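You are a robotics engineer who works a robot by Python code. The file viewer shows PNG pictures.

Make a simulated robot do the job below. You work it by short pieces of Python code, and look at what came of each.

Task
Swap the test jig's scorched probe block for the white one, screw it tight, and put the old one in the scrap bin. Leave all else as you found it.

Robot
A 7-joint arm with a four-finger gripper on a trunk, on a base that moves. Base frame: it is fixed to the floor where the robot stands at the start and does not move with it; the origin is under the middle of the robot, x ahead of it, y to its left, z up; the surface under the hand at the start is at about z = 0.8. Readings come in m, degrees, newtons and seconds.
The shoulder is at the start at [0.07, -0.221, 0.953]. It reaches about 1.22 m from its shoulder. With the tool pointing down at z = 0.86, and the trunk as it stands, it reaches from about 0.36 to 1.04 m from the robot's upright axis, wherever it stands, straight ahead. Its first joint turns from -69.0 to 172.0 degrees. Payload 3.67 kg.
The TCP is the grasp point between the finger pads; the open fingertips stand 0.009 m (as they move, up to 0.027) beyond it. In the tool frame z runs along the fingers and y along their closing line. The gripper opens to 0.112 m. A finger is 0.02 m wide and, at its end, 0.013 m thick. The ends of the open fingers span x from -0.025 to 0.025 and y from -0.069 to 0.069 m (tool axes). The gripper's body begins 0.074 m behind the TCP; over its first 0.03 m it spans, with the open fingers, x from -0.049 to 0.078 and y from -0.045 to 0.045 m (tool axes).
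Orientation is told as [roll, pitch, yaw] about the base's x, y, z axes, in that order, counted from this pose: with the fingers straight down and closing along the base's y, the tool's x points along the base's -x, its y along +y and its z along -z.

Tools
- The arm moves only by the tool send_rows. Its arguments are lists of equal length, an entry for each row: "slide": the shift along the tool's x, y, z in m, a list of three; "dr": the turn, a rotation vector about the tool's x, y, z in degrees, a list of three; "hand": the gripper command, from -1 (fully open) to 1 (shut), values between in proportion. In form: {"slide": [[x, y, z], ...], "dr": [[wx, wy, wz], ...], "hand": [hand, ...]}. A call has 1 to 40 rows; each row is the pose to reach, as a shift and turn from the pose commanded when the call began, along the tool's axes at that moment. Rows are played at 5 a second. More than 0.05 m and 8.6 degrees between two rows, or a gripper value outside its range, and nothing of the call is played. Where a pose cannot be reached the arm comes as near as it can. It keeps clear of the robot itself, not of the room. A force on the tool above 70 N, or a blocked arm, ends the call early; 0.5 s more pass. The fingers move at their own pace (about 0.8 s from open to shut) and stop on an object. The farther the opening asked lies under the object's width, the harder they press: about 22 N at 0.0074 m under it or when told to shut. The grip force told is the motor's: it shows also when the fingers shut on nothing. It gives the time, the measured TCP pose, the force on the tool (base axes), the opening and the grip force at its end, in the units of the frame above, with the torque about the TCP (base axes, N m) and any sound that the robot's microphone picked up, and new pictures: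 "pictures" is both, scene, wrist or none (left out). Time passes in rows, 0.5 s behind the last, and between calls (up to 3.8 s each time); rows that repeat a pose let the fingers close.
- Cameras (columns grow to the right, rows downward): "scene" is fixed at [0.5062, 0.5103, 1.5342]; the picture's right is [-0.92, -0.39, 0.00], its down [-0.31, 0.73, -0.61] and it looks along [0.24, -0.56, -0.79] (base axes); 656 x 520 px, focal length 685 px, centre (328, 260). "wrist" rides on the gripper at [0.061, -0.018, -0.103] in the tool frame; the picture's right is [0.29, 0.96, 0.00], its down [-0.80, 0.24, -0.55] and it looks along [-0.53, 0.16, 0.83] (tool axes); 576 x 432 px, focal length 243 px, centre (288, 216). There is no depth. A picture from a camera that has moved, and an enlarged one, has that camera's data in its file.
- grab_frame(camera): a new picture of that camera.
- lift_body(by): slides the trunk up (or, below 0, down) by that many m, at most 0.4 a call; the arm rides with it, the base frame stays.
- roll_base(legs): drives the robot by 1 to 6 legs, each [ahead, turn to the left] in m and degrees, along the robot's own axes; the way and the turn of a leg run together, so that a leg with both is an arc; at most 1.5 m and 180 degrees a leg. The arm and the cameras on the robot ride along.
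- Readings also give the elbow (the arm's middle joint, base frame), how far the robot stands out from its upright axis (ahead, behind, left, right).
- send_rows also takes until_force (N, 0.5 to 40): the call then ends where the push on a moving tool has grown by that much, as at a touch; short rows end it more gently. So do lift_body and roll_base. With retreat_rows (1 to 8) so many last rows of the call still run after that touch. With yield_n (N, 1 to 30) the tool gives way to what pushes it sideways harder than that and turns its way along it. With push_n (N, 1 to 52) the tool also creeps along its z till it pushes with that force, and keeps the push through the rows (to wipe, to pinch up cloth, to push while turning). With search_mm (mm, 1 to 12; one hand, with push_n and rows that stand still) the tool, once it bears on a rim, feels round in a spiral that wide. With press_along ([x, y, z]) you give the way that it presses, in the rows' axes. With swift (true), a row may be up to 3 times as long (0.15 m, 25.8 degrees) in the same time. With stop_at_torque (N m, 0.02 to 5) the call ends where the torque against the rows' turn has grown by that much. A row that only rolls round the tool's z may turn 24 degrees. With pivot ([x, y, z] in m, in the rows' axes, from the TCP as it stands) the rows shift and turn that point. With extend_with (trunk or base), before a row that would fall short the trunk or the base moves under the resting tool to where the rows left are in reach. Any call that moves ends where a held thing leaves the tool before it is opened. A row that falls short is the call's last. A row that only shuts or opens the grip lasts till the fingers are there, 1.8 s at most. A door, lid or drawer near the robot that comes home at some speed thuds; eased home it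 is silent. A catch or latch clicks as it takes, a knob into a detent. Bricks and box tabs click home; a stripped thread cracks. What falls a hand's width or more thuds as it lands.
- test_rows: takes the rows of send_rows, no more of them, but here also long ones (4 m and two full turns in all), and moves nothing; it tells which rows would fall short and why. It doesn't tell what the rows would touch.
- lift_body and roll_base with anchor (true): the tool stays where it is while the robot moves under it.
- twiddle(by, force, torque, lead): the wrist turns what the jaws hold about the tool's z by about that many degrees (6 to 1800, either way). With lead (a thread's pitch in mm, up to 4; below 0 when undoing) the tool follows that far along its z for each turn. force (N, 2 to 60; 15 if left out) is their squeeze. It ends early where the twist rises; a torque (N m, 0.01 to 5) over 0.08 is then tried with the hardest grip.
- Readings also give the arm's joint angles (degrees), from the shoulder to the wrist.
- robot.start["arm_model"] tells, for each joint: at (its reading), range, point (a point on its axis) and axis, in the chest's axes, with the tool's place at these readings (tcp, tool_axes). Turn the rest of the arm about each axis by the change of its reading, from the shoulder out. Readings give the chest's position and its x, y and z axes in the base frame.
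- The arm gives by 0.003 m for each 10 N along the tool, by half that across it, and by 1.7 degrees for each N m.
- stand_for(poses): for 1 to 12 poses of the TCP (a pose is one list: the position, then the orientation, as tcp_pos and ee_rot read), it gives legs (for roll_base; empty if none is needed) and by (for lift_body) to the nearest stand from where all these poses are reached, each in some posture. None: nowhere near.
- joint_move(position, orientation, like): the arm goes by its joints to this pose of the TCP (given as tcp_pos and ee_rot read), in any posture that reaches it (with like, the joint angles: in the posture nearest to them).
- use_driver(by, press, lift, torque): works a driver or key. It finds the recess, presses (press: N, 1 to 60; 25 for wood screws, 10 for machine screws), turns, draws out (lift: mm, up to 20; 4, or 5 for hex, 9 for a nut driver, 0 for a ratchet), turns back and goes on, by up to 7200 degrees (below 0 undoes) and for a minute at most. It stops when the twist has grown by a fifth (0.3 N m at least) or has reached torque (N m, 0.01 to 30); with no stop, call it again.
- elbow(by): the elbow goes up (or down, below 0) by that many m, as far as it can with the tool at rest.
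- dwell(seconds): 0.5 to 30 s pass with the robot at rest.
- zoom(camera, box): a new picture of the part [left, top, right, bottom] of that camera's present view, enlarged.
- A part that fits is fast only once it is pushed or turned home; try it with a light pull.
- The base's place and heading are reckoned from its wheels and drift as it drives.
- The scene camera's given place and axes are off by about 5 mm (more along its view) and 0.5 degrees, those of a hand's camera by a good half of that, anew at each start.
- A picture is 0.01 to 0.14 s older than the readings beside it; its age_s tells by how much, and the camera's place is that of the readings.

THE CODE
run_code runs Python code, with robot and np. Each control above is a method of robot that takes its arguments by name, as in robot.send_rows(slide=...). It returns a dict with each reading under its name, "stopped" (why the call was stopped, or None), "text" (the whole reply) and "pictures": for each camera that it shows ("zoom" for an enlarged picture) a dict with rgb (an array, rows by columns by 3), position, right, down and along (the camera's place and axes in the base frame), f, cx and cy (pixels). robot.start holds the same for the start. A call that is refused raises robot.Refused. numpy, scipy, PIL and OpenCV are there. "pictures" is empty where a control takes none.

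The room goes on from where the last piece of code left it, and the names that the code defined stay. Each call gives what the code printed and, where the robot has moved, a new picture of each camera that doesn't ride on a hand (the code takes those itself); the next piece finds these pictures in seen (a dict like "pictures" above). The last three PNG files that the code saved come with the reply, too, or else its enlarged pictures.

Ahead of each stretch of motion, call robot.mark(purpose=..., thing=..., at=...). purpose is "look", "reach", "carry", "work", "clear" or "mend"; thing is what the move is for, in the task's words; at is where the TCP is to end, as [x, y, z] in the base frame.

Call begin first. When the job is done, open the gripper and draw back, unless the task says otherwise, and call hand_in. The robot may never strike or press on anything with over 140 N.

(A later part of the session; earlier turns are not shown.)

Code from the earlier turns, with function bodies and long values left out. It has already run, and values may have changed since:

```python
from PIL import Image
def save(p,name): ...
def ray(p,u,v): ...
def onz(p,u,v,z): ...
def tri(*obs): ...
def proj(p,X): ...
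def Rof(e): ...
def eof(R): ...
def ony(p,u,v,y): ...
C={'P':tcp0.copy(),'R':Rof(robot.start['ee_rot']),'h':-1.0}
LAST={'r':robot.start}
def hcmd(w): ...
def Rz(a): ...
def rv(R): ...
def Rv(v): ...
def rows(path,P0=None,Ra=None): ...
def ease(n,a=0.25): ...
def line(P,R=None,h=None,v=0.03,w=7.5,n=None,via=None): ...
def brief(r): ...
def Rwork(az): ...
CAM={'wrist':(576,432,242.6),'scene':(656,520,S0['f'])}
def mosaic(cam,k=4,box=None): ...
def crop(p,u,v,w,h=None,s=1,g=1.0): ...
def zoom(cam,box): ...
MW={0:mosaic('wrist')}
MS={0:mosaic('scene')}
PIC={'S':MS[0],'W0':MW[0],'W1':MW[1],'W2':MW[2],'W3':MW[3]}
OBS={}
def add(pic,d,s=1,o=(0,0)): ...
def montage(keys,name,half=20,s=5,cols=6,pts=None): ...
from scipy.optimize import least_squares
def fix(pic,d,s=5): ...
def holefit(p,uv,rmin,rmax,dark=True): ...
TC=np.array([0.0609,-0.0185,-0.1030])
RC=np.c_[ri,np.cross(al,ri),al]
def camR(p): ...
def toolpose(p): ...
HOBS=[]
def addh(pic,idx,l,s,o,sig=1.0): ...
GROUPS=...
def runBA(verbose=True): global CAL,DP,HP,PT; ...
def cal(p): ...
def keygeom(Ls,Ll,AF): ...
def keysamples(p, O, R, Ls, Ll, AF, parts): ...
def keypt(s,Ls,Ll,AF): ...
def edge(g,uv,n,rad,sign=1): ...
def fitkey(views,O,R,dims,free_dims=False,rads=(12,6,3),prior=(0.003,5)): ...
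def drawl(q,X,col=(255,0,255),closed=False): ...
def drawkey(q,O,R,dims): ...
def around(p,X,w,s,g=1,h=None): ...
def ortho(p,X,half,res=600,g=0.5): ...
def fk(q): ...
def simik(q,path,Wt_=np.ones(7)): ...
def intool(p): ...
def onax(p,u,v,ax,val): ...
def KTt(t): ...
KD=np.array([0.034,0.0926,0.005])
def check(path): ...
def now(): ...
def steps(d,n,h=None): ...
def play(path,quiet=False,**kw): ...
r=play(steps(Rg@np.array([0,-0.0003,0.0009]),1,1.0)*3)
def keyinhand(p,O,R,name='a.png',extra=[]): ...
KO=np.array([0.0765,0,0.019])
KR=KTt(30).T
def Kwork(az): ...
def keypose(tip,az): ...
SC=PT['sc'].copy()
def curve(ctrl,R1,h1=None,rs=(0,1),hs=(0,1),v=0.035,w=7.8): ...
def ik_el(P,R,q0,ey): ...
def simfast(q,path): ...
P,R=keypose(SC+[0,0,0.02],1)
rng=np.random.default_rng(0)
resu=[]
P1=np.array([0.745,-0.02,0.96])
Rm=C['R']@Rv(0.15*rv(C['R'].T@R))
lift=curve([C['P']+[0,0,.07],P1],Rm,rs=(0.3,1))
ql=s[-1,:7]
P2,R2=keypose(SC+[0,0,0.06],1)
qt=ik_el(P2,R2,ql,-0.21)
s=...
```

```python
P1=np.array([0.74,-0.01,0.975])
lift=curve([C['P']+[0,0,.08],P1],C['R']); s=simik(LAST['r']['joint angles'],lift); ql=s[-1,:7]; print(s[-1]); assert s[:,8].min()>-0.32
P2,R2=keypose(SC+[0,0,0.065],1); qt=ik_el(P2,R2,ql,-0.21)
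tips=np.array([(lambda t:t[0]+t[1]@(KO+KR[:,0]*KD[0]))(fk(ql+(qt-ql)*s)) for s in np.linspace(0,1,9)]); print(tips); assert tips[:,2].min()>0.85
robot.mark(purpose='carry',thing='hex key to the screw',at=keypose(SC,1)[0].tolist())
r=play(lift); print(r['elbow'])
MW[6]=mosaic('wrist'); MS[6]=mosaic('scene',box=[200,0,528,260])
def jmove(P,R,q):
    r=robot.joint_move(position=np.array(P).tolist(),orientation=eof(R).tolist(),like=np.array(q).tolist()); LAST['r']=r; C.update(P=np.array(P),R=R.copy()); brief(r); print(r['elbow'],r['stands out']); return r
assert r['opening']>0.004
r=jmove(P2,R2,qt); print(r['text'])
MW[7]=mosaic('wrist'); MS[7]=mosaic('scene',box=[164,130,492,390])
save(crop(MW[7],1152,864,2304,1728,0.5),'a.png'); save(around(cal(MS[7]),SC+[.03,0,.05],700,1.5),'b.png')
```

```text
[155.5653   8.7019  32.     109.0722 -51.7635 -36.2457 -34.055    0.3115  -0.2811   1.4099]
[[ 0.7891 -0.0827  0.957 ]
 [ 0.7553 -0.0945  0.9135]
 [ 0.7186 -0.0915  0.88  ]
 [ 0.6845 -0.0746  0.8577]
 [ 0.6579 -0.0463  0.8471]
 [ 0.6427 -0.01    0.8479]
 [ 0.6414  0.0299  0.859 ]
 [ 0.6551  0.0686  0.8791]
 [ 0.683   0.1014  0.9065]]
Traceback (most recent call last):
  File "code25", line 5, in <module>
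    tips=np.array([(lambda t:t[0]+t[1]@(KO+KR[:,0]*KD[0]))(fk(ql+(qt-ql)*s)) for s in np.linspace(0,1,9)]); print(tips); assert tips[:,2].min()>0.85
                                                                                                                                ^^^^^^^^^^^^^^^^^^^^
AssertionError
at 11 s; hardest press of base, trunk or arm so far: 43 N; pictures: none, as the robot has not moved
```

```python
P1=np.array([0.745,0.0,0.995])
lift=curve([C['P']+[0,0,.09],P1],C['R']); s=simik(LAST['r']['joint angles'],lift); ql=s[-1,:7]; print(s[-1]); assert s[:,8].min()>-0.32
P2,R2=keypose(SC+[0,0,0.065],1); qt=ik_el(P2,R2,ql,-0.21)
tips=np.array([(lambda t:t[0]+t[1]@(KO+KR[:,0]*KD[0]))(fk(ql+(qt-ql)*s)) for s in np.linspace(0,1,9)]); print(tips[:,2].min()); assert tips[:,2].min()>0.85
robot.mark(purpose='carry',thing='hex key to the screw',at=keypose(SC,1)[0].tolist())
r=play(lift); print(r['elbow'])
MW[6]=mosaic('wrist'); MS[6]=mosaic('scene',box=[200,0,528,260])
def jmove(P,R,q):
    r=robot.joint_move(position=np.array(P).tolist(),orientation=eof(R).tolist(),like=np.array(q).tolist()); LAST['r']=r; C.update(P=np.array(P),R=R.copy()); brief(r); print(r['elbow'],r['stands out']); return r
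assert r['opening']>0.004
r=jmove(P2,R2,qt); print(r['text'])
MW[7]=mosaic('wrist'); MS[7]=mosaic('scene',box=[164,130,492,390])
save(crop(MW[7],1152,864,2304,1728,0.5),'a.png'); save(around(cal(MS[7]),SC+[.03,0,.05],700,1.5),'b.png')
```

```text
[155.5573   8.8321  33.561  106.873  -50.3423 -38.8498 -35.3764   0.311   -0.2815   1.4101]
0.855654072202753
t 13.2 stop None P [ 0.7427 -0.0004  0.9935] rot [-28.3, 0.0, 94.8] F [0.4, -0.8, -0.3] T [-0.01, 0.0, 0.03] open 0.0051 20.3 q [155.7, 8.9, 33.6, 107.5, -51.3, -38.5, -34.3] []
[0.3141, -0.2822, 1.4101]
t 17.3 stop None P [0.7611 0.0873 0.9497] rot [59.7, -0.1, 1.1] F [0.0, 0.0, -0.9] T [-0.02, -0.01, 0.03] open 0.0051 20.4 q [145.0, -0.4, 12.7, 98.1, 66.2, -59.1, -33.9] []
[0.3969, -0.2086, 1.3574] [0.831, 0.28, 0.3, 0.3]
time_s: 17.3
tcp_pos: [0.7611, 0.0873, 0.9497]
ee_rot: [59.7, -0.1, 1.1]
ft_force: [0.0, 0.0, -0.9]
wrist_torque: [-0.02, -0.01, 0.03]
opening: 0.0051
grip_force: 20.4
joint angles: [145.0, -0.4, 12.7, 98.1, 66.2, -59.1, -33.9]
elbow: [0.3969, -0.2086, 1.3574]
trunk travel left (down, up): [-0.4, 0.44]
robot x, y, heading: [-0.0032, 0.0021, -0.1]
stands out: [0.831, 0.28, 0.3, 0.3]
chest position: [0.0001, 0.0001, 0.9508]
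chest axes: [[1.0, 0.0, -0.0002], [0.0, 1.0, 0.0002], [0.0002, -0.0002, 1.0]]
hardest press of base, trunk or arm so far: 43 N
at 17 s; hardest press of base, trunk or arm so far: 43 N; pictures: scene, a.png, b.png
```

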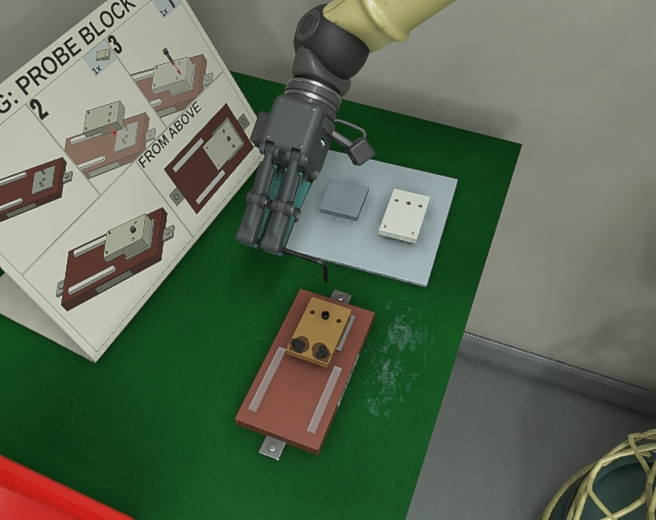

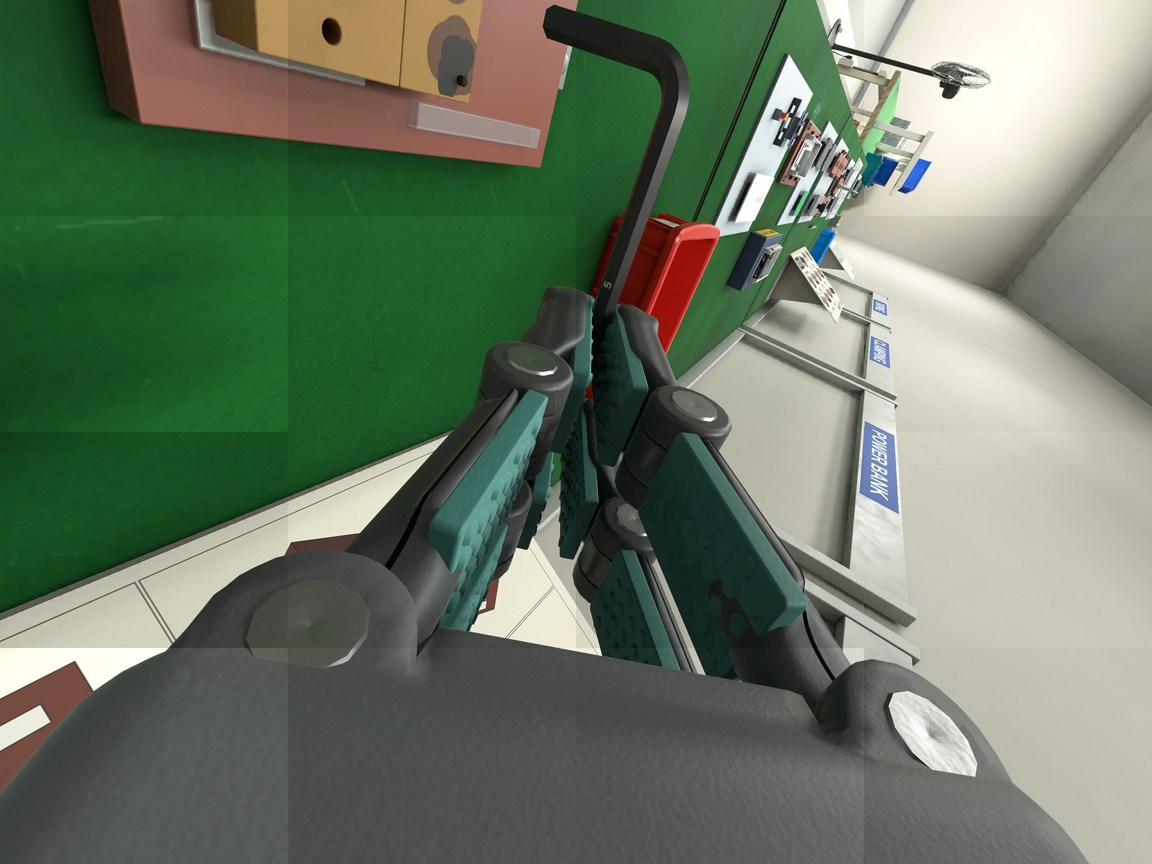

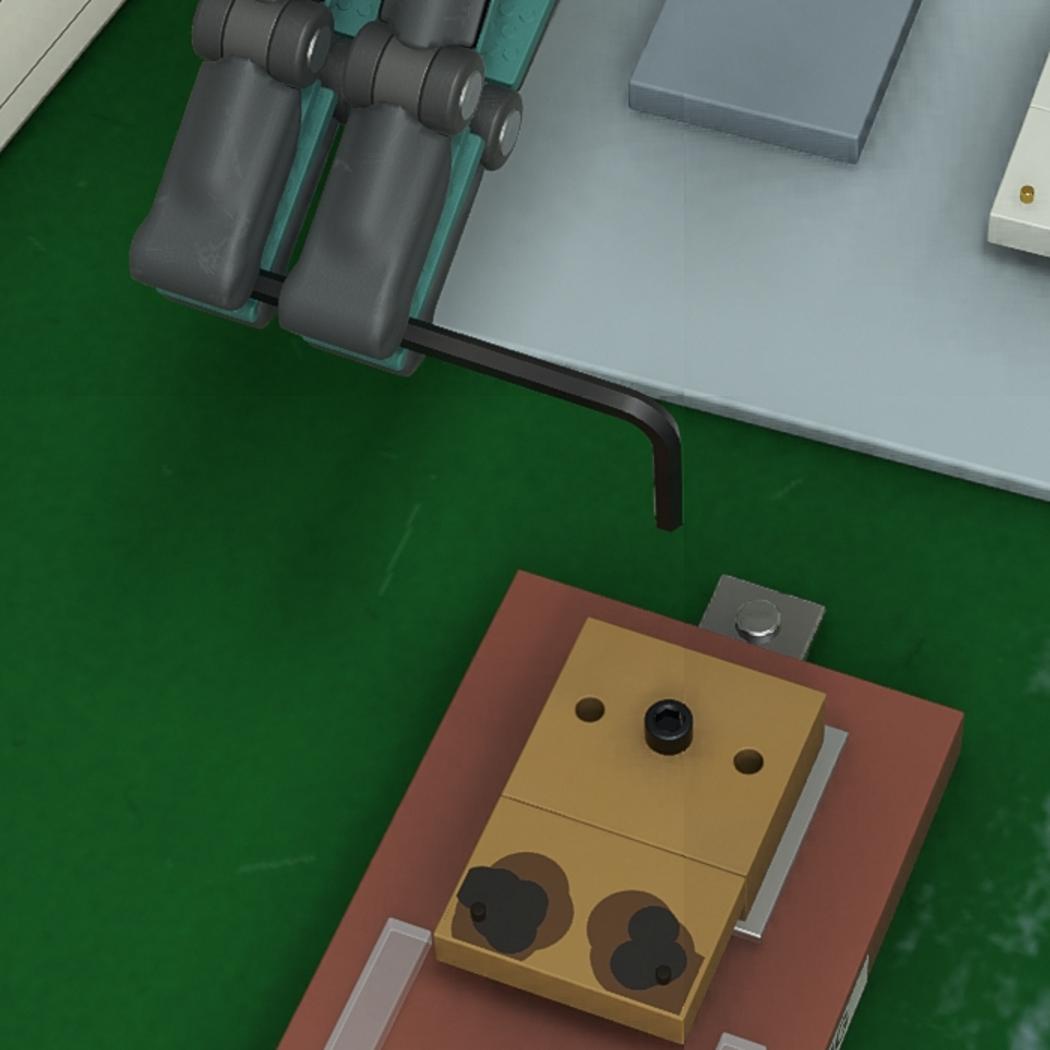

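```python
PIC['W7']=MW[7]; PIC['S7']=MS[7]; PIC['W6']=MW[6]
def predict(pic,names):
    q=cal(PIC[pic]); ks=[]
    for n in names:
        uv=proj(q,PT[n])
        if 5<uv[0]<q['rgb'].shape[1]-5 and 5<uv[1]<q['rgb'].shape[0]-5: OBS[(pic,n)]=uv; ks.append((pic,n))
    return ks
ks=predict('W7',['oA','o1','o4','j1','j4'])+predict('W6',['oA','oB','sc','o1','o2','o4','j1','j2','b1','w1','w2','w3','w4','wA','wB','wC'])
montage(ks,'a.png')
save(zoom('wrist',[280,85,390,170]),'b.png')
save(crop(MW[6],1152,864,2304,1728,0.5),'c.png')
```

```text
at 17 s; hardest press of base, trunk or arm so far: 43 N; pictures: a.png, b.png, c.png
```

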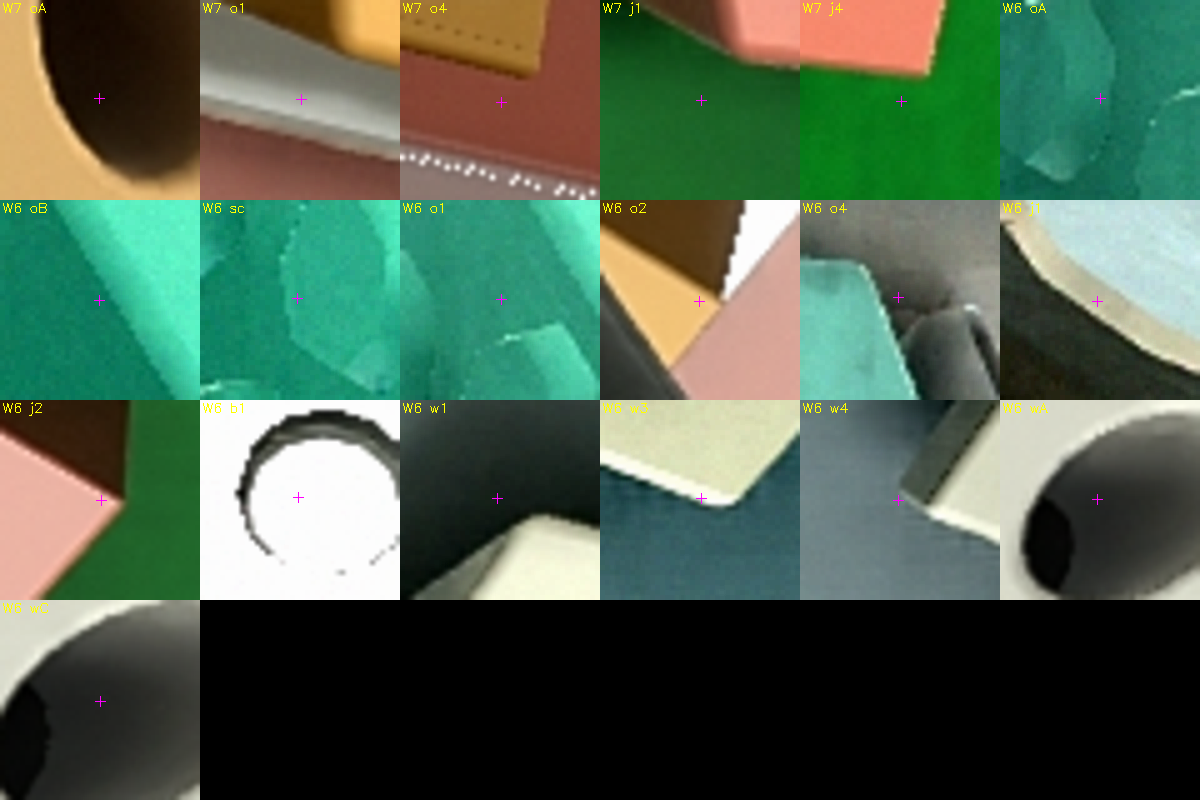

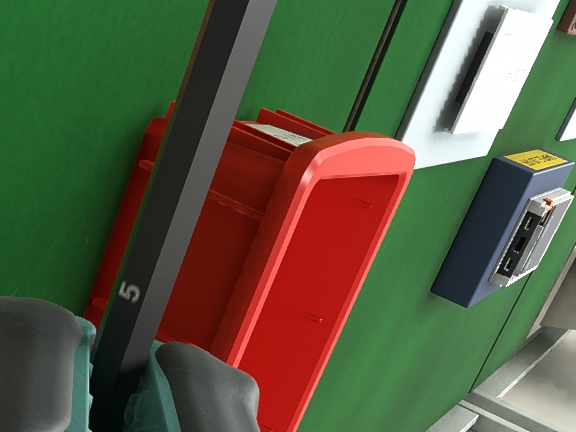

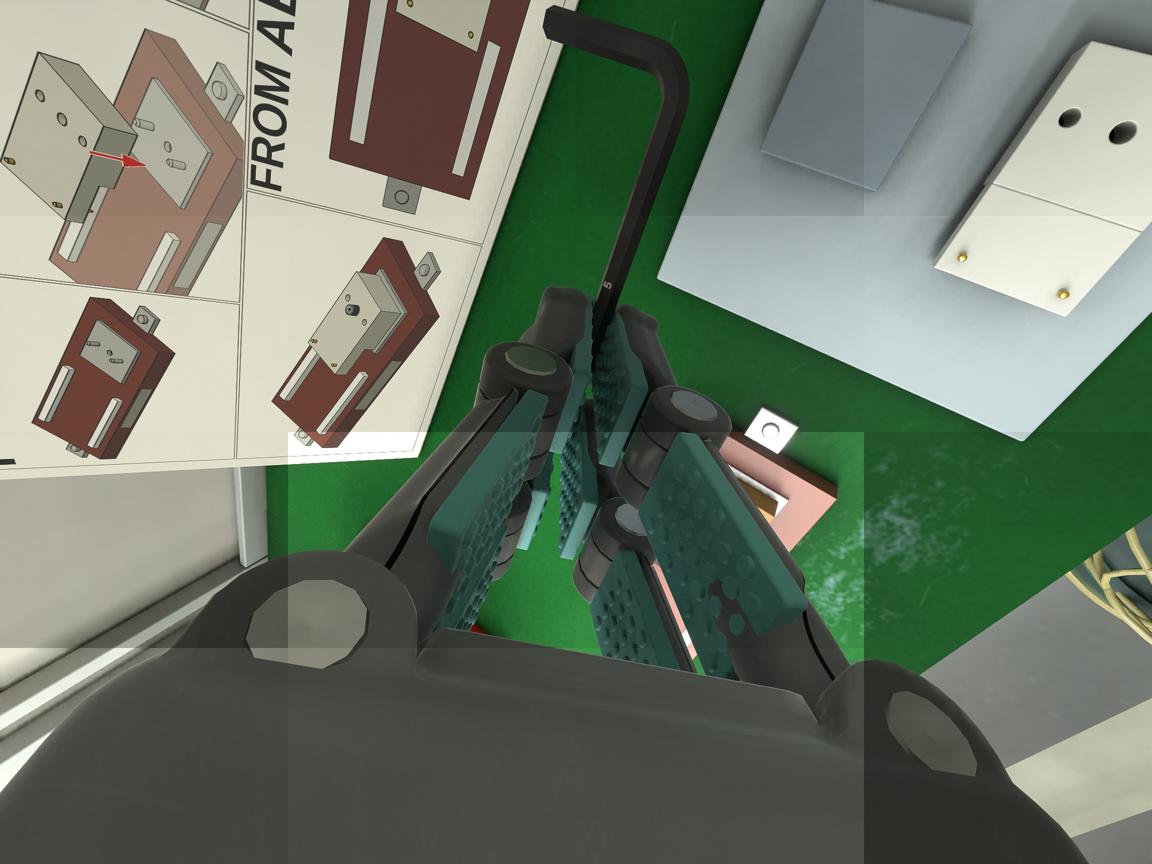

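```python
for n in['oA','oB','sc','o1','o4','j1']: del OBS[('W6',n)]
fix('W7',dict(oA=(35,-35),o1=(40,-45),o4=(36,-24),j1=(32,-40),j4=(27,-25)))
fix('W6',dict(o2=(24,1),j2=(24,2),b1=(24,8),w1=(25,15),w3=(26,9),w4=(27,12),wA=(30,10),wC=(30,10)))
for key in[('W7','oA'),('W6','wA'),('W6','wC')]:
    c,ab=holefit(PIC[key[0]],OBS[key],12,38); print(key,c-OBS[key],ab); OBS[key]=c
def runBA(verbose=True):
    global CAL,PT,HP,DP
    names=sorted({k[1] for k in OBS}); hn=sorted({h[2] for h in HOBS}); idx=sorted({int(k[0][1:]) for k in OBS if k[0][0]=='W'}|{h[1] for h in HOBS})
    X0=[]
    for n in names:
        ob=[(PIC[k[0]],*OBS[k]) for k in OBS if k[1]==n]; X0.append(PT[n] if n in PT else tri(*ob)[0])
    TP={i:toolpose(MW[i]) for i in idx}; Rs=camR(MS[0]); ps=MS[0]['position']
    def unpack(x):
        a=12; dp=dict(zip(idx,x[a:a+6*len(idx)].reshape(-1,6))); a+=6*len(idx)
        pt=dict(zip(names,x[a:a+3*len(names)].reshape(-1,3))); a+=3*len(names)
        return x[:12],dp,pt,dict(zip(hn,x[a:].reshape(-1,3)))
    def res(x):
        c,dp,pt,hp=unpack(x); out=[]
        T={i:(TP[i][0]+dp[i][:3],Rv(dp[i][3:])@TP[i][1]) for i in idx}
        cam={'W%d'%i:(T[i][0]+T[i][1]@(TC+c[:3]),T[i][1]@RC@Rv(c[3:6])) for i in idx}; sc=(ps+c[6:9],Rs@Rv(c[9:12]))
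        def pr(pic,X):
            o,R=sc if pic[0]=='S' else cam[pic]; d=R.T@(X-o); p=PIC[pic]; return np.array([p['cx'],p['cy']])+p['f']*d[:2]/d[2]
        for k,uv in OBS.items(): out+=list((pr(k[0],pt[k[1]])-uv)/(2 if k[1][0] in 'tr' else 0.7 if k[0][0]=='S' else 1))
        for pic,i,n,sg,uv,sig in HOBS: out+=list((pr(pic,T[i][0]+T[i][1]@(hp[n]*sg))-uv)/sig)
        for g in GROUPS:
            z=np.array([pt[n][2] for n in g]); out+=list((z-z.mean())/0.00015)
        out+=list(c[:3]/0.003)+list(c[3:6]/0.3)+list(c[6:9]/0.006)+list(c[9:12]/0.5)+[(hp['po15'][2]-0.0262)/0.0007]
        for i in idx: out+=list(dp[i][:3]/0.0007)+list(dp[i][3:]/0.08)
        return np.array(out)
    x0=np.r_[CAL,np.zeros(6*len(idx)),np.ravel(X0),np.ravel([HP.get(n,[.025,.02,0]) for n in hn])]
    s=least_squares(res,x0,x_scale='jac',loss='soft_l1',f_scale=2)
    CAL,DP,PT,HP=unpack(s.x); sd=np.sqrt(np.diag(np.linalg.inv(s.jac.T@s.jac)))
    if verbose:
        print('cost',s.cost,len(s.fun)-len(x0)); print(CAL); print(sd[:12]); print(DP)
        print({n:PT[n] for n in names}); print(HP)
        lab=list(OBS)+[h[:4] for h in HOBS]; e=s.fun[:2*len(lab)].reshape(-1,2)
        print([(l,np.round(v,1)) for l,v in zip(lab,e) if np.abs(v).max()>2])
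runBA()
def calp(i):
    q=cal(MW[i]); P,R=q['TP']; P=P+DP[i][:3]; R=Rv(DP[i][3:])@R; Rc=R@RC@Rv(CAL[3:6])
    q.update(position=P+R@(TC+CAL[:3]),right=Rc[:,0],down=Rc[:,1],along=Rc[:,2],TP=(P,R)); return q
q=calp(7); P,R=q['TP']; kp=[('L',.014,.047,False),('S',.013,1,True)]
Ow,Rw,_=fitkey([(q,kp),(cal(MS[7]),kp)],P+R@KO,R@KR,KD,rads=(10,5,3))
print('tool',P,eof(R),'cmd',C['P']); print('key world',Ow,rv(Rw@Kwork(1).T),'tip',Ow+Rw[:,0]*KD[0]); print('in hand',R.T@(Ow-P),rv(KTt(30)@R.T@Rw))
c=around(q,Ow+Rw@[.012,.018,0],620,1.3,0.7); drawkey(c,Ow,Rw,KD); save(c,'a.png')
c=around(cal(MS[7]),Ow+Rw@[.012,.018,0],260,3,0.6); drawkey(c,Ow,Rw,KD); save(c,'b.png')
```

```text
('W7', 'oA') [ 0.6524 -3.2885] (38.016265869140625, 55.58467102050781)
('W6', 'wA') [1.3542 0.3658] (33.049373626708984, 48.88443374633789)
('W6', 'wC') [-0.1315  0.696 ] (39.209102630615234, 60.02680206298828)
cost 26.810852572754712 174
[ 0.0028  0.0006  0.0019 -0.1306 -0.3355 -0.4826 -0.0022  0.0008 -0.0033 -0.1256 -0.1112 -0.1731]
[0.0003 0.0002 0.0007 0.0762 0.0792 0.0928 0.0013 0.0018 0.002  0.0843 0.0869 0.0892]
{0: array([-0.0006, -0.0002, -0.    ,  0.0003,  0.017 , -0.0044]), 1: array([ 0.0005, -0.0007,  0.0002, -0.0111, -0.0095,  0.0082]), 2: array([-0.0006,  0.0006,  0.0002, -0.0122,  0.0217,  0.0127]), 3: array([-0.0004,  0.0005, -0.0002,  0.0162,  0.0062, -0.0083]), 6: array([ 0.0007,  0.0002,  0.0006,  0.0176, -0.0138, -0.0217]), 7: array([ 0.0004, -0.0004, -0.0008, -0.0247, -0.0192, -0.0077])}
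{'b1': array([0.6843, 0.0494, 0.8068]), 'b2': array([0.6768, 0.2637, 0.8068]), 'five': array([ 0.7305, -0.08  ,  0.8215]), 'j1': array([0.7338, 0.0633, 0.8151]), 'j2': array([0.634 , 0.0597, 0.815 ]), 'j3': array([0.6274, 0.2497, 0.815 ]), 'j4': array([0.7272, 0.2533, 0.8151]), 'o1': array([0.7092, 0.0815, 0.836 ]), 'o2': array([0.6572, 0.0796, 0.836 ]), 'o3': array([0.6546, 0.1593, 0.8361]), 'o4': array([0.7062, 0.1612, 0.8361]), 'oA': array([0.6995, 0.1021, 0.8361]), 'oB': array([0.6655, 0.1009, 0.8361]), 'r1': array([ 0.7729, -0.1316,  0.8157]), 'r2': array([ 0.7176, -0.1365,  0.8157]), 'r3': array([ 0.7123, -0.0773,  0.8157]), 'r4': array([ 0.7678, -0.0725,  0.8157]), 'sc': array([0.6825, 0.1014, 0.8419]), 't3': array([ 0.5891, -0.0127,  0.8053]), 't4': array([0.7881, 0.0047, 0.8053]), 'w1': array([ 0.6813, -0.1407,  0.8241]), 'w2': array([ 0.6296, -0.1451,  0.8242]), 'w3': array([ 0.6228, -0.0658,  0.8241]), 'w4': array([ 0.6743, -0.0613,  0.8241]), 'wA': array([ 0.6706, -0.1206,  0.8242]), 'wB': array([ 0.6365, -0.1235,  0.8242]), 'wC': array([ 0.6535, -0.1221,  0.8241])}
{'bp': array([ 0.0265,  0.0281, -0.0784]), 'k15': array([ 0.0265,  0.0208, -0.023 ]), 'k60': array([ 0.0263,  0.0436, -0.0245]), 'pi15': array([0.0051, 0.0082, 0.0257]), 'pi60': array([0.0051, 0.0306, 0.0233]), 'po15': array([0.0252, 0.0079, 0.0255]), 'po60': array([0.0246, 0.0305, 0.0239])}
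[]
n 117 med 0.3066260049119111 sd [0.     0.0001 0.     0.1609 0.1838 0.0587 0.     0.     0.    ]
tool [0.7596 0.0858 0.95  ] [59.7561 -0.1418  1.1033] cmd [0.7598 0.0863 0.95  ]
key world [0.6831 0.1006 0.9408] [0.278  0.3514 0.3679] tip [0.6829 0.1007 0.9068]
in hand [0.0762 0.0003 0.0186] [-0.2653  0.5286 -0.4875]
at 17 s; hardest press of base, trunk or arm so far: 43 N; pictures: a.png, b.png
```

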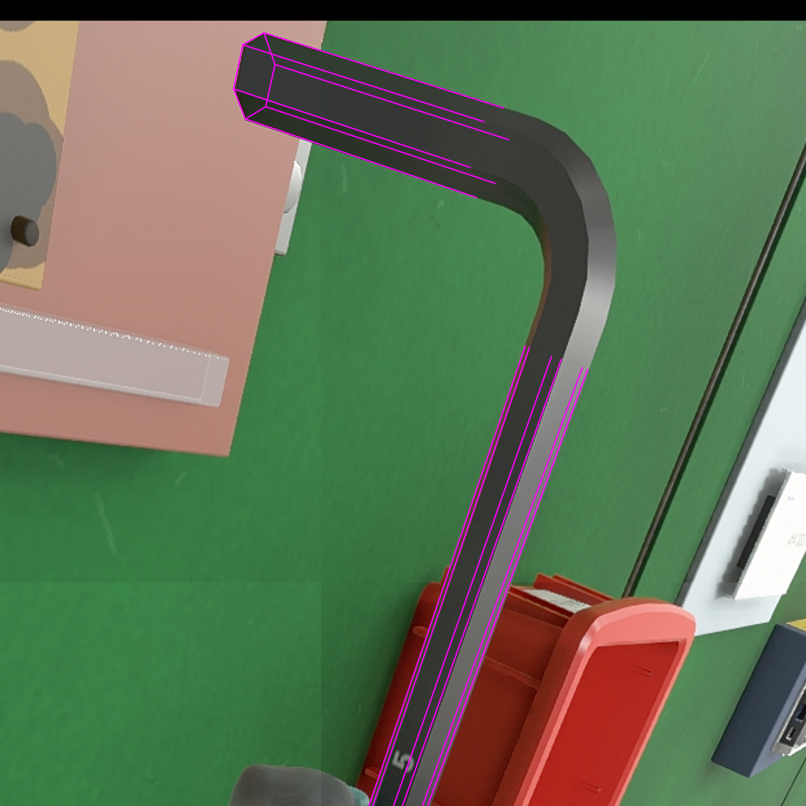

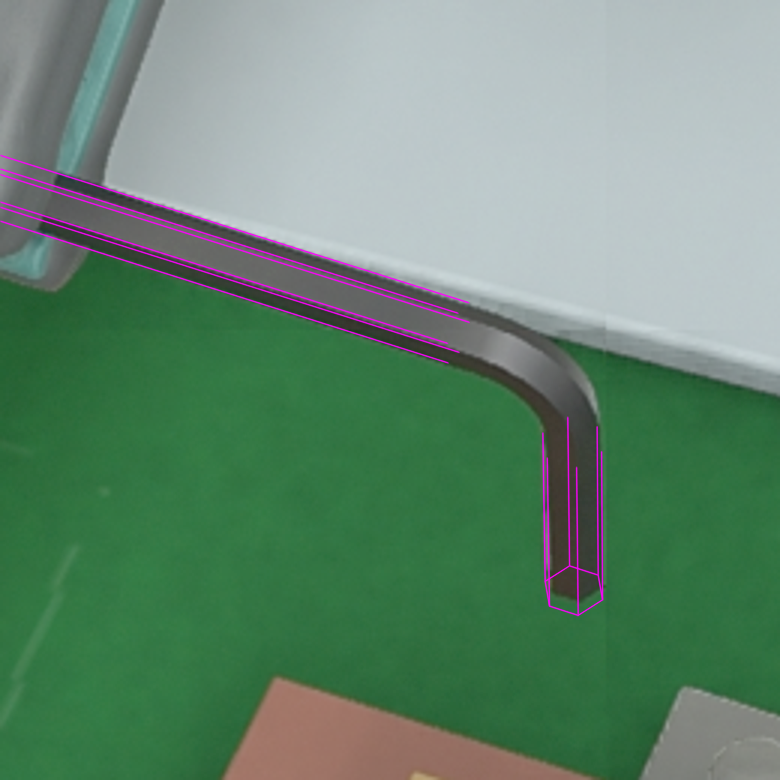

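```python
def zat(cam,X,k=6):
    Wd,Hd,f=CAM[cam]; p=robot.grab_frame(camera=cam)['pictures'][cam]; p['cam']=cam; u,v=proj(cal(p),X); w_,h_=Wd/k,Hd/k
    l=np.clip(u-w_/2,0,Wd-w_); t=np.clip(v-h_/2,0,Hd-h_); return zoom(cam,[l,t,l+w_,t+h_])
Zk=zat('scene',Ow+Rw@[.012,.018,0])
Ow,Rw,kd=fitkey([(q,kp),(cal(Zk),kp)],Ow,Rw@Rv([0,-1.5,0]),np.array([.0333,.0926,.005]),True,rads=(8,5,3)); print(kd)
print('key world',Ow,rv(Rw@Kwork(1).T),'tip',Ow+Rw[:,0]*kd[0]); print('in hand',R.T@(Ow-P),rv(KTt(30)@R.T@Rw))
c=around(q,Ow+Rw@[.012,.018,0],620,1.3,0.7); drawkey(c,Ow,Rw,kd); save(c,'a.png')
c=around(cal(Zk),Ow+Rw@[.012,.018,0],390,2,0.6); save(c,'c.png'); drawkey(c,Ow,Rw,kd); save(c,'b.png')
```

```text
n 124 med 0.2879124570382986 sd [0.     0.0001 0.     0.103  0.1333 0.0548 0.     0.0015 0.    ]
[0.0331 0.0926 0.005 ]
key world [0.6831 0.1007 0.9406] [-1.8051  0.045   0.073 ] tip [0.683  0.0997 0.9075]
in hand [0.0762 0.0003 0.0188] [ 0.0276 -1.5601 -0.22  ]
at 17 s; hardest press of base, trunk or arm so far: 43 N; pictures: a.png, c.png, b.png
```

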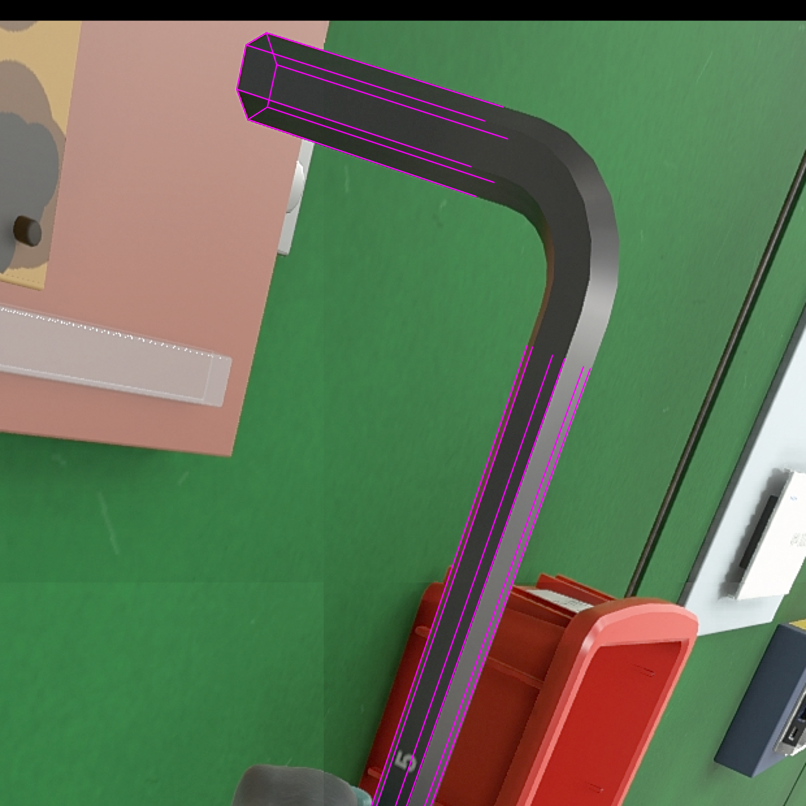

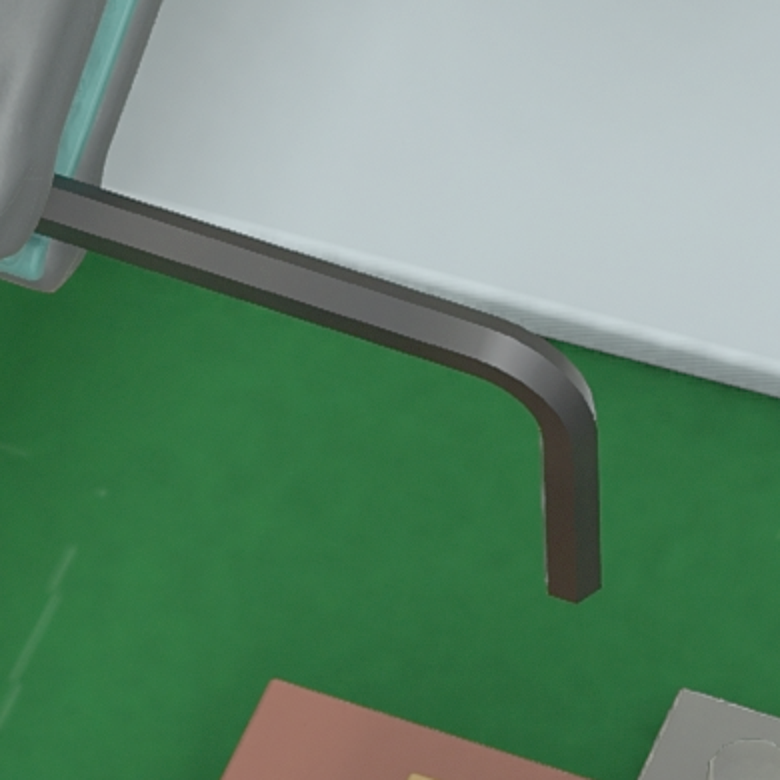

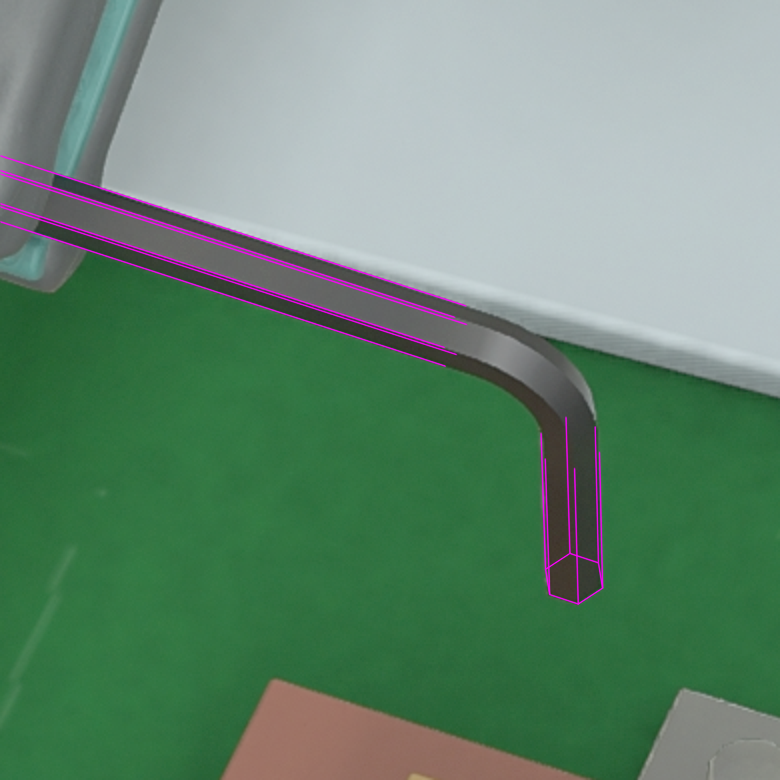

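```python
KD=np.array([.033,.0926,.005]); KO=R.T@(Ow-P); KR=R.T@Rw; SC=PT['sc'].copy()
def moved(Ow,Rw,tip,az):
    D=Kwork(az)@Rw.T; t0=Ow+Rw[:,0]*KD[0]; return np.array(tip)+D@(C['P']-t0),D@C['R']
Pn,Rn=moved(Ow,Rw,SC+[0,0,.0025],1.0)
path=line(Pn,Rn,v=0.015); check(path); r=play(path+[path[-1]]); 
def localize(p,obs,P0=None,Rr=None):
    P,R=toolpose(p)
    def mk(x):
        P1=P+x[:3]; R1=Rv(x[3:])@R; Rc=R1@RC@Rv(CAL[3:6]); q=dict(p); q.update(position=P1+R1@(TC+CAL[:3]),right=Rc[:,0],down=Rc[:,1],along=Rc[:,2],TP=(P1,R1)); return q
    s=least_squares(lambda x:np.r_[np.ravel([proj(mk(x),X)-uv for X,uv in obs]),x[:3]/.0007,x[3:]/.08],np.zeros(6),x_scale='jac'); print('loc',s.x,s.fun[:-6].round(1)); return mk(s.x)
MW[8]=mosaic('wrist',box=[100,0,532,216]); PIC['W8']=MW[8]; Zk=zat('scene',SC+[.018,0,.02])
ks=predict('W8',['oA','o1','o4','j1','j4']); montage(ks,'a.png',half=40,s=2.5)
save(crop(MW[8],864,432,1728,864,0.75,0.8),'b.png'); save(crop(Zk,328,260,656,520,1.6,0.6),'c.png')
```

```text
pred q [139.   1.  14.  99.  69. -56. -41.] qmin [139.  -0.  13.  98.  67. -59. -41.] qmax [144.   1.  14.  99.  69. -56. -34.] elbow y min -0.224 rows 6
t 19.0 stop None P [0.7591 0.0874 0.8871] rot [61.5, 0.1, 0.7] F [0.9, -0.7, 0.1] T [0.01, -0.01, 0.01] open 0.0051 20.4 q [139.6, 1.2, 13.9, 99.6, 68.9, -56.1, -40.9] []
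at 19 s; hardest press of base, trunk or arm so far: 43 N; pictures: scene, a.png, b.png, c.png
```

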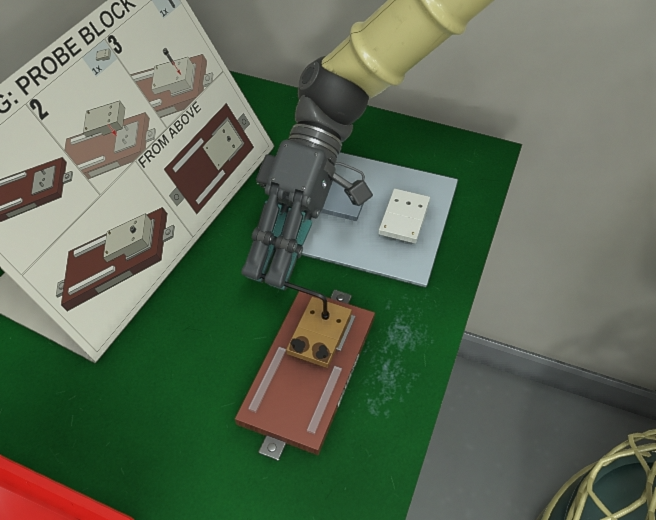

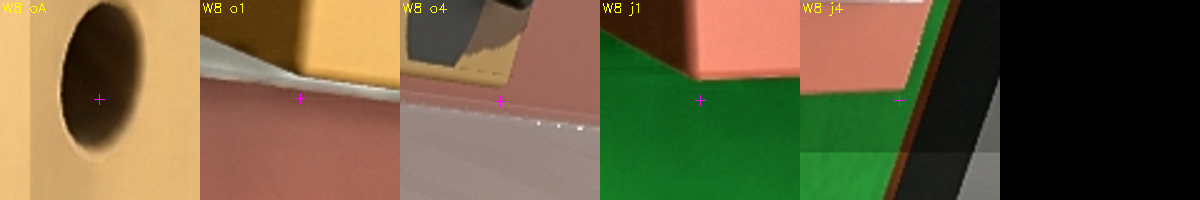

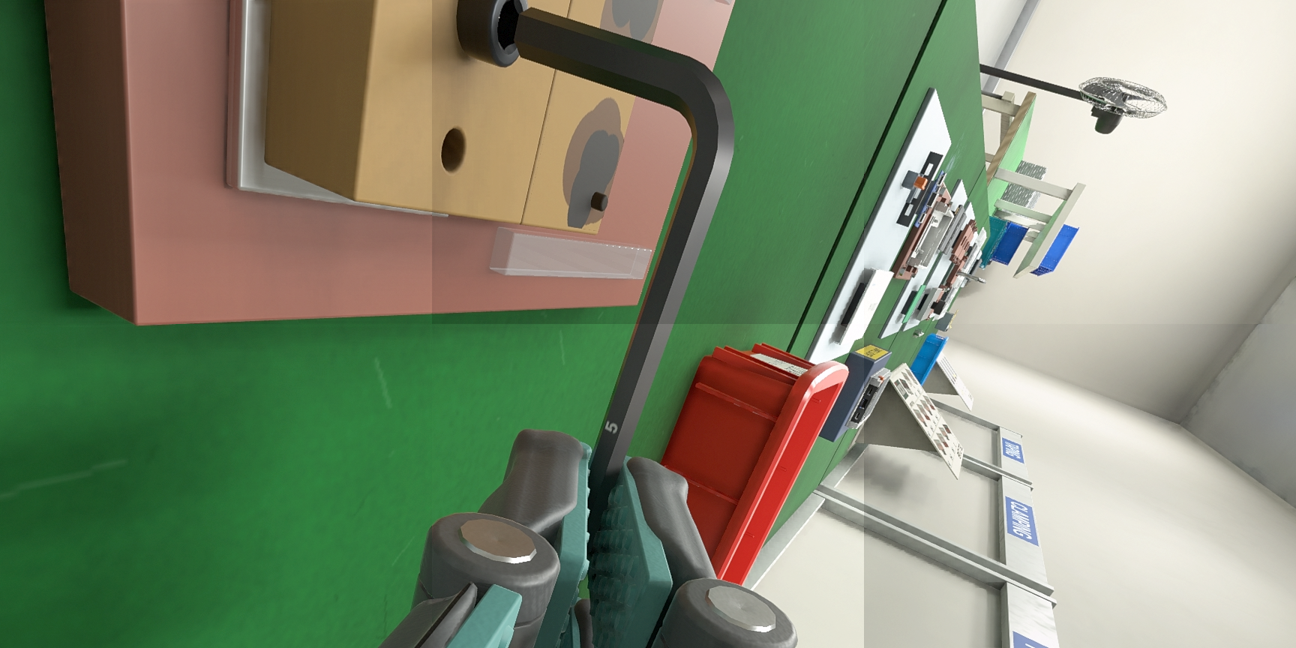

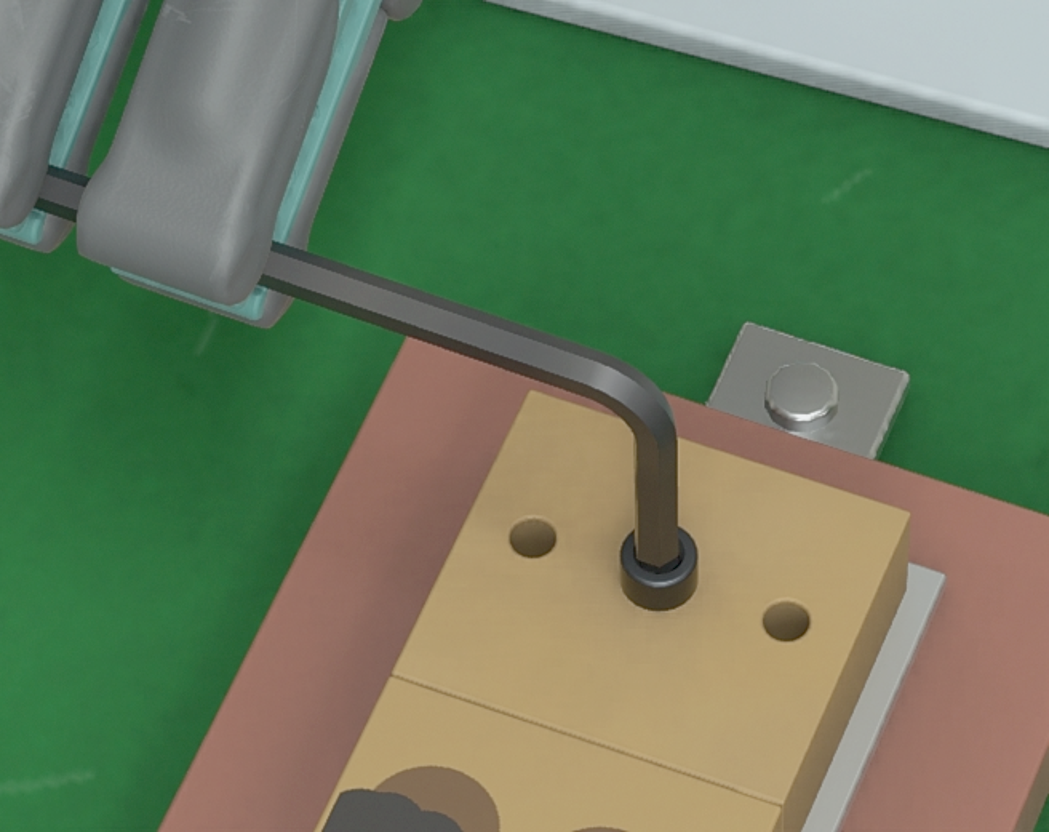

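```python
fix('W8',dict(oA=(3,-20),o1=(1,-23),o4=(7,-13),j1=(-2,-19),j4=(4,-11)),2.5)
q=localize(MW[8],[(PT[k[1]],OBS[k]) for k in ks]); P,R=q['TP']
kps=[('L',.014,.047,False),('S',.013,.022,True)]; kpw=[('L',.014,.047,False),('S',.013,.03,False)]
print('pred tip',P+R@(KO+KR[:,0]*KD[0])-SC)
Ow,Rw,kd=fitkey([(q,kpw),(cal(Zk),kps)],P+R@KO,R@KR,KD,rads=(6,4,3),prior=(.001,.3))
print('key world',rv(Rw@Kwork(1).T),'tip-SC',Ow+Rw[:,0]*kd[0]-SC); print('in hand',R.T@(Ow-P),rv(KTt(30)@R.T@Rw))
def circ(X,r,n=48): a=np.linspace(0,2*np.pi,n,endpoint=False); return np.array(X)+r*np.c_[np.cos(a),np.sin(a),0*a]
def hexa(X,r,az): a=np.radians(az+np.arange(6)*60.); return np.array(X)+r*np.c_[np.cos(a),np.sin(a),0*a]
def drawhead(c,X,az): drawl(c,circ(X,.005),(0,255,255),True); drawl(c,circ(X-[0,0,.006],.005),(0,255,255),True); drawl(c,hexa(X,.003,az),(255,255,0),True)
c=around(q,SC,240,3.5,0.6); drawkey(c,Ow,Rw,kd); drawhead(c,SC,1); save(c,'a.png')
c=around(cal(Zk),SC+[0,0,.005],130,6,0.6); drawkey(c,Ow,Rw,kd); drawhead(c,SC,1); save(c,'b.png')
```

```text
loc [ 0.0008  0.0002 -0.0001 -0.023  -0.021  -0.0401] [ 0.2 -0.4  0.3  0.4 -0.9 -0.4 -0.1  0.   0.   0.8]
pred tip [0.0001 0.0003 0.0028]
n 105 med 0.23690404701031964 sd [0.     0.     0.     0.0849 0.2097 0.0569 0.     0.     0.    ]
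key world [-0.0954  0.198  -0.2483] tip-SC [0.     0.0006 0.0026]
in hand [0.0763 0.0003 0.0193] [-0.0173 -1.7886 -0.117 ]
at 19 s; hardest press of base, trunk or arm so far: 43 N; pictures: a.png, b.png
```

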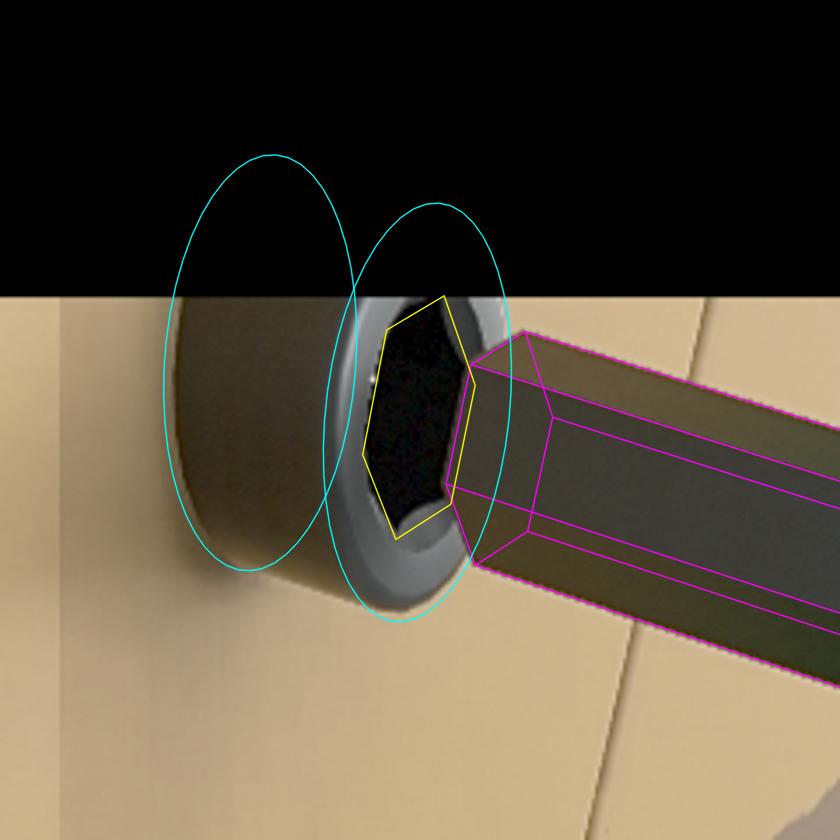

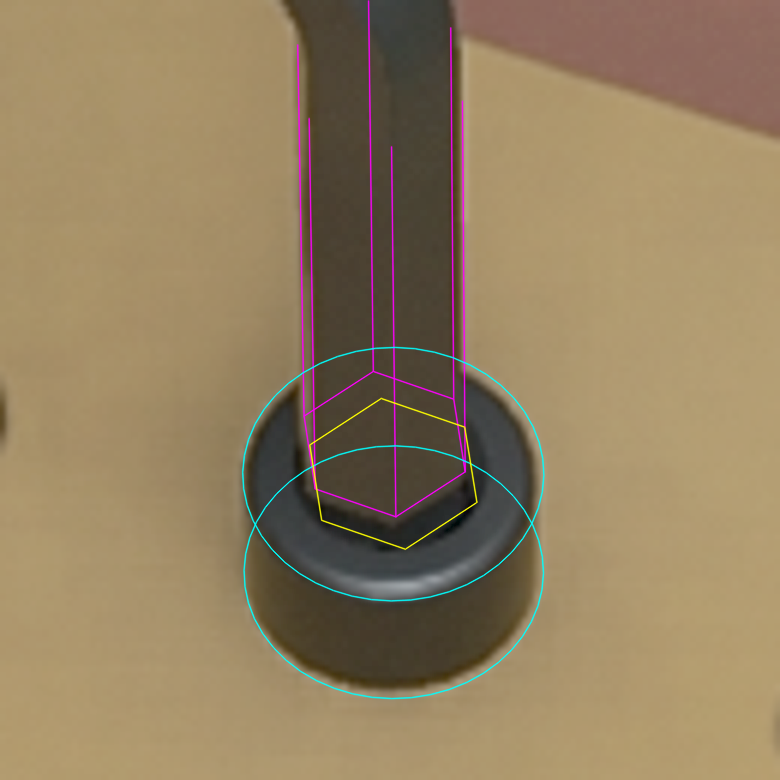

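```python
robot.mark(purpose='work',thing='screw: set the key in its socket',at=(C['P']+[0,-.0005,-.006]).tolist())
P0=C['P'].copy(); TIP0=Ow+Rw[:,0]*kd[0]
path=[(P0+[0.00005,-0.00055*min(1,(i+1)/2),-0.0007*(i+1)],C['R'],1) for i in range(9)]
r=play(path+[path[-1]]*2,until_force=3.5); print(C['P']-P0)
def look2(X,k=6):
    a=zat('wrist',X+[0,0,.008],k); b=zat('scene',X+[.018,0,.02],6)
    ia=crop(a,288,216,576,432,1.2,0.6)['rgb']; ib=around(cal(b),X+[0,0,.006],144,3.6,0.6)['rgb']
    Image.fromarray(np.hstack([ia[:518],ib[:518]])).save('a.png'); return a,b
a,b=look2(SC)
```

```text
t 21.4 stop None P [0.7594 0.0856 0.8804] rot [61.9, 0.0, 0.8] F [-0.6, -0.3, 1.3] T [-0.01, 0.08, 0.02] open 0.0051 20.6 q [139.0, 1.5, 14.1, 99.7, 69.0, -55.9, -41.6] ['mean force: [-0.25, -0.16, 0.6]']
[ 0.     -0.0005 -0.0063]
at 21 s; hardest press of base, trunk or arm so far: 43 N; pictures: scene, a.png
```

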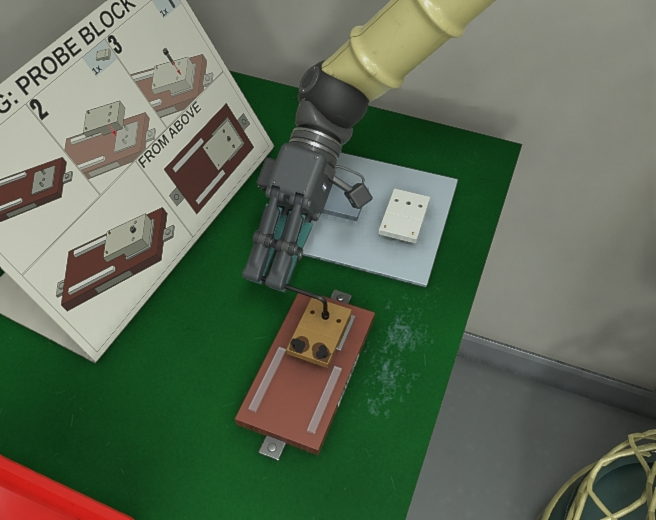

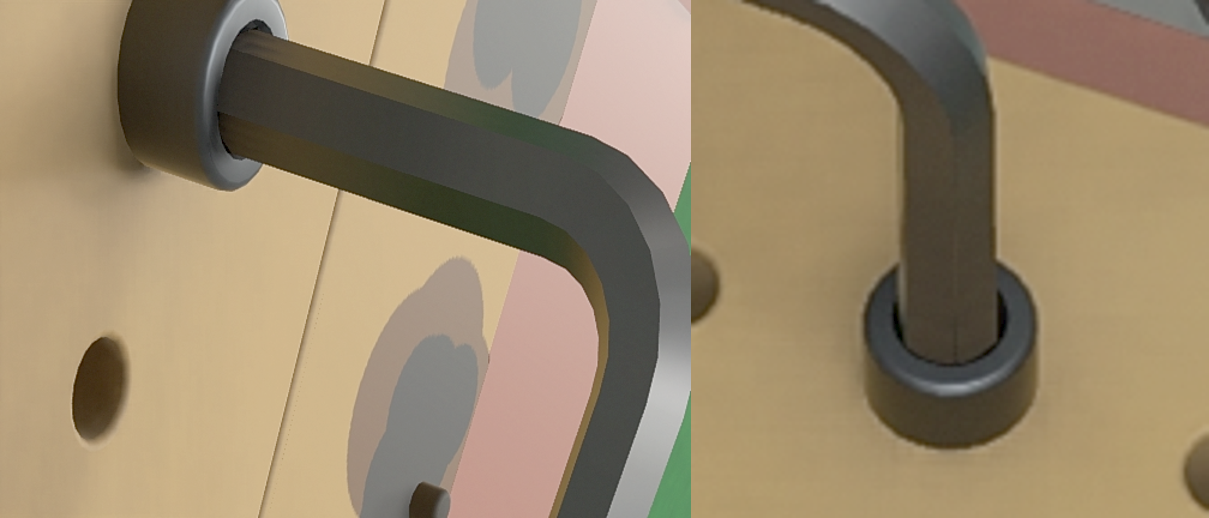

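```python
AX=SC.copy(); AZ={'a':0.75}
def turn(deg,n,dz=0,hold=2,**kw):
    P0,Ra=C['P'].copy(),C['R'].copy()
    path=[(AX+Rz(deg*s)@(P0-AX)+[0,0,dz*s],Rz(deg*s)@Ra,C['h']) for s in np.arange(1,n+1)/n]
    r=play(path+[path[-1]]*hold,**kw); AZ['a']+=rv(C['R']@Ra.T)[2]
    F=np.array(r.get('mean force',r['ft_force'])); T=np.array(r['wrist_torque'])+np.cross(np.array(r['tcp_pos'])-AX,F)
    print('az',round(AZ['a'],1),'F(e,t,z)',Rz(-AZ['a'])@F,'T at screw(e,t,z)',Rz(-AZ['a'])@T); return r
robot.mark(purpose='work',thing='screw: loosen it with the key',at=keypose(SC-[0,0,.0035],45)[0].tolist())
r=turn(8,6,until_force=15)
a,b=look2(SC)
```

```text
t 23.2 stop None P [0.7608 0.0964 0.8795] rot [61.7, 0.3, 8.7] F [-2.5, -1.6, 1.5] T [-0.08, 0.11, 0.05] open 0.0051 20.1 q [136.8, -0.2, 13.8, 94.6, 63.2, -62.6, -39.9] ['mean force: [-2.25, -0.19, 0.85]']
az 8.8 F(e,t,z) [-2.2527  0.1545  0.85  ] T at screw(e,t,z) [-0.0824 -0.0289  0.024 ]
at 23 s; hardest press of base, trunk or arm so far: 43 N; pictures: scene, a.png
```

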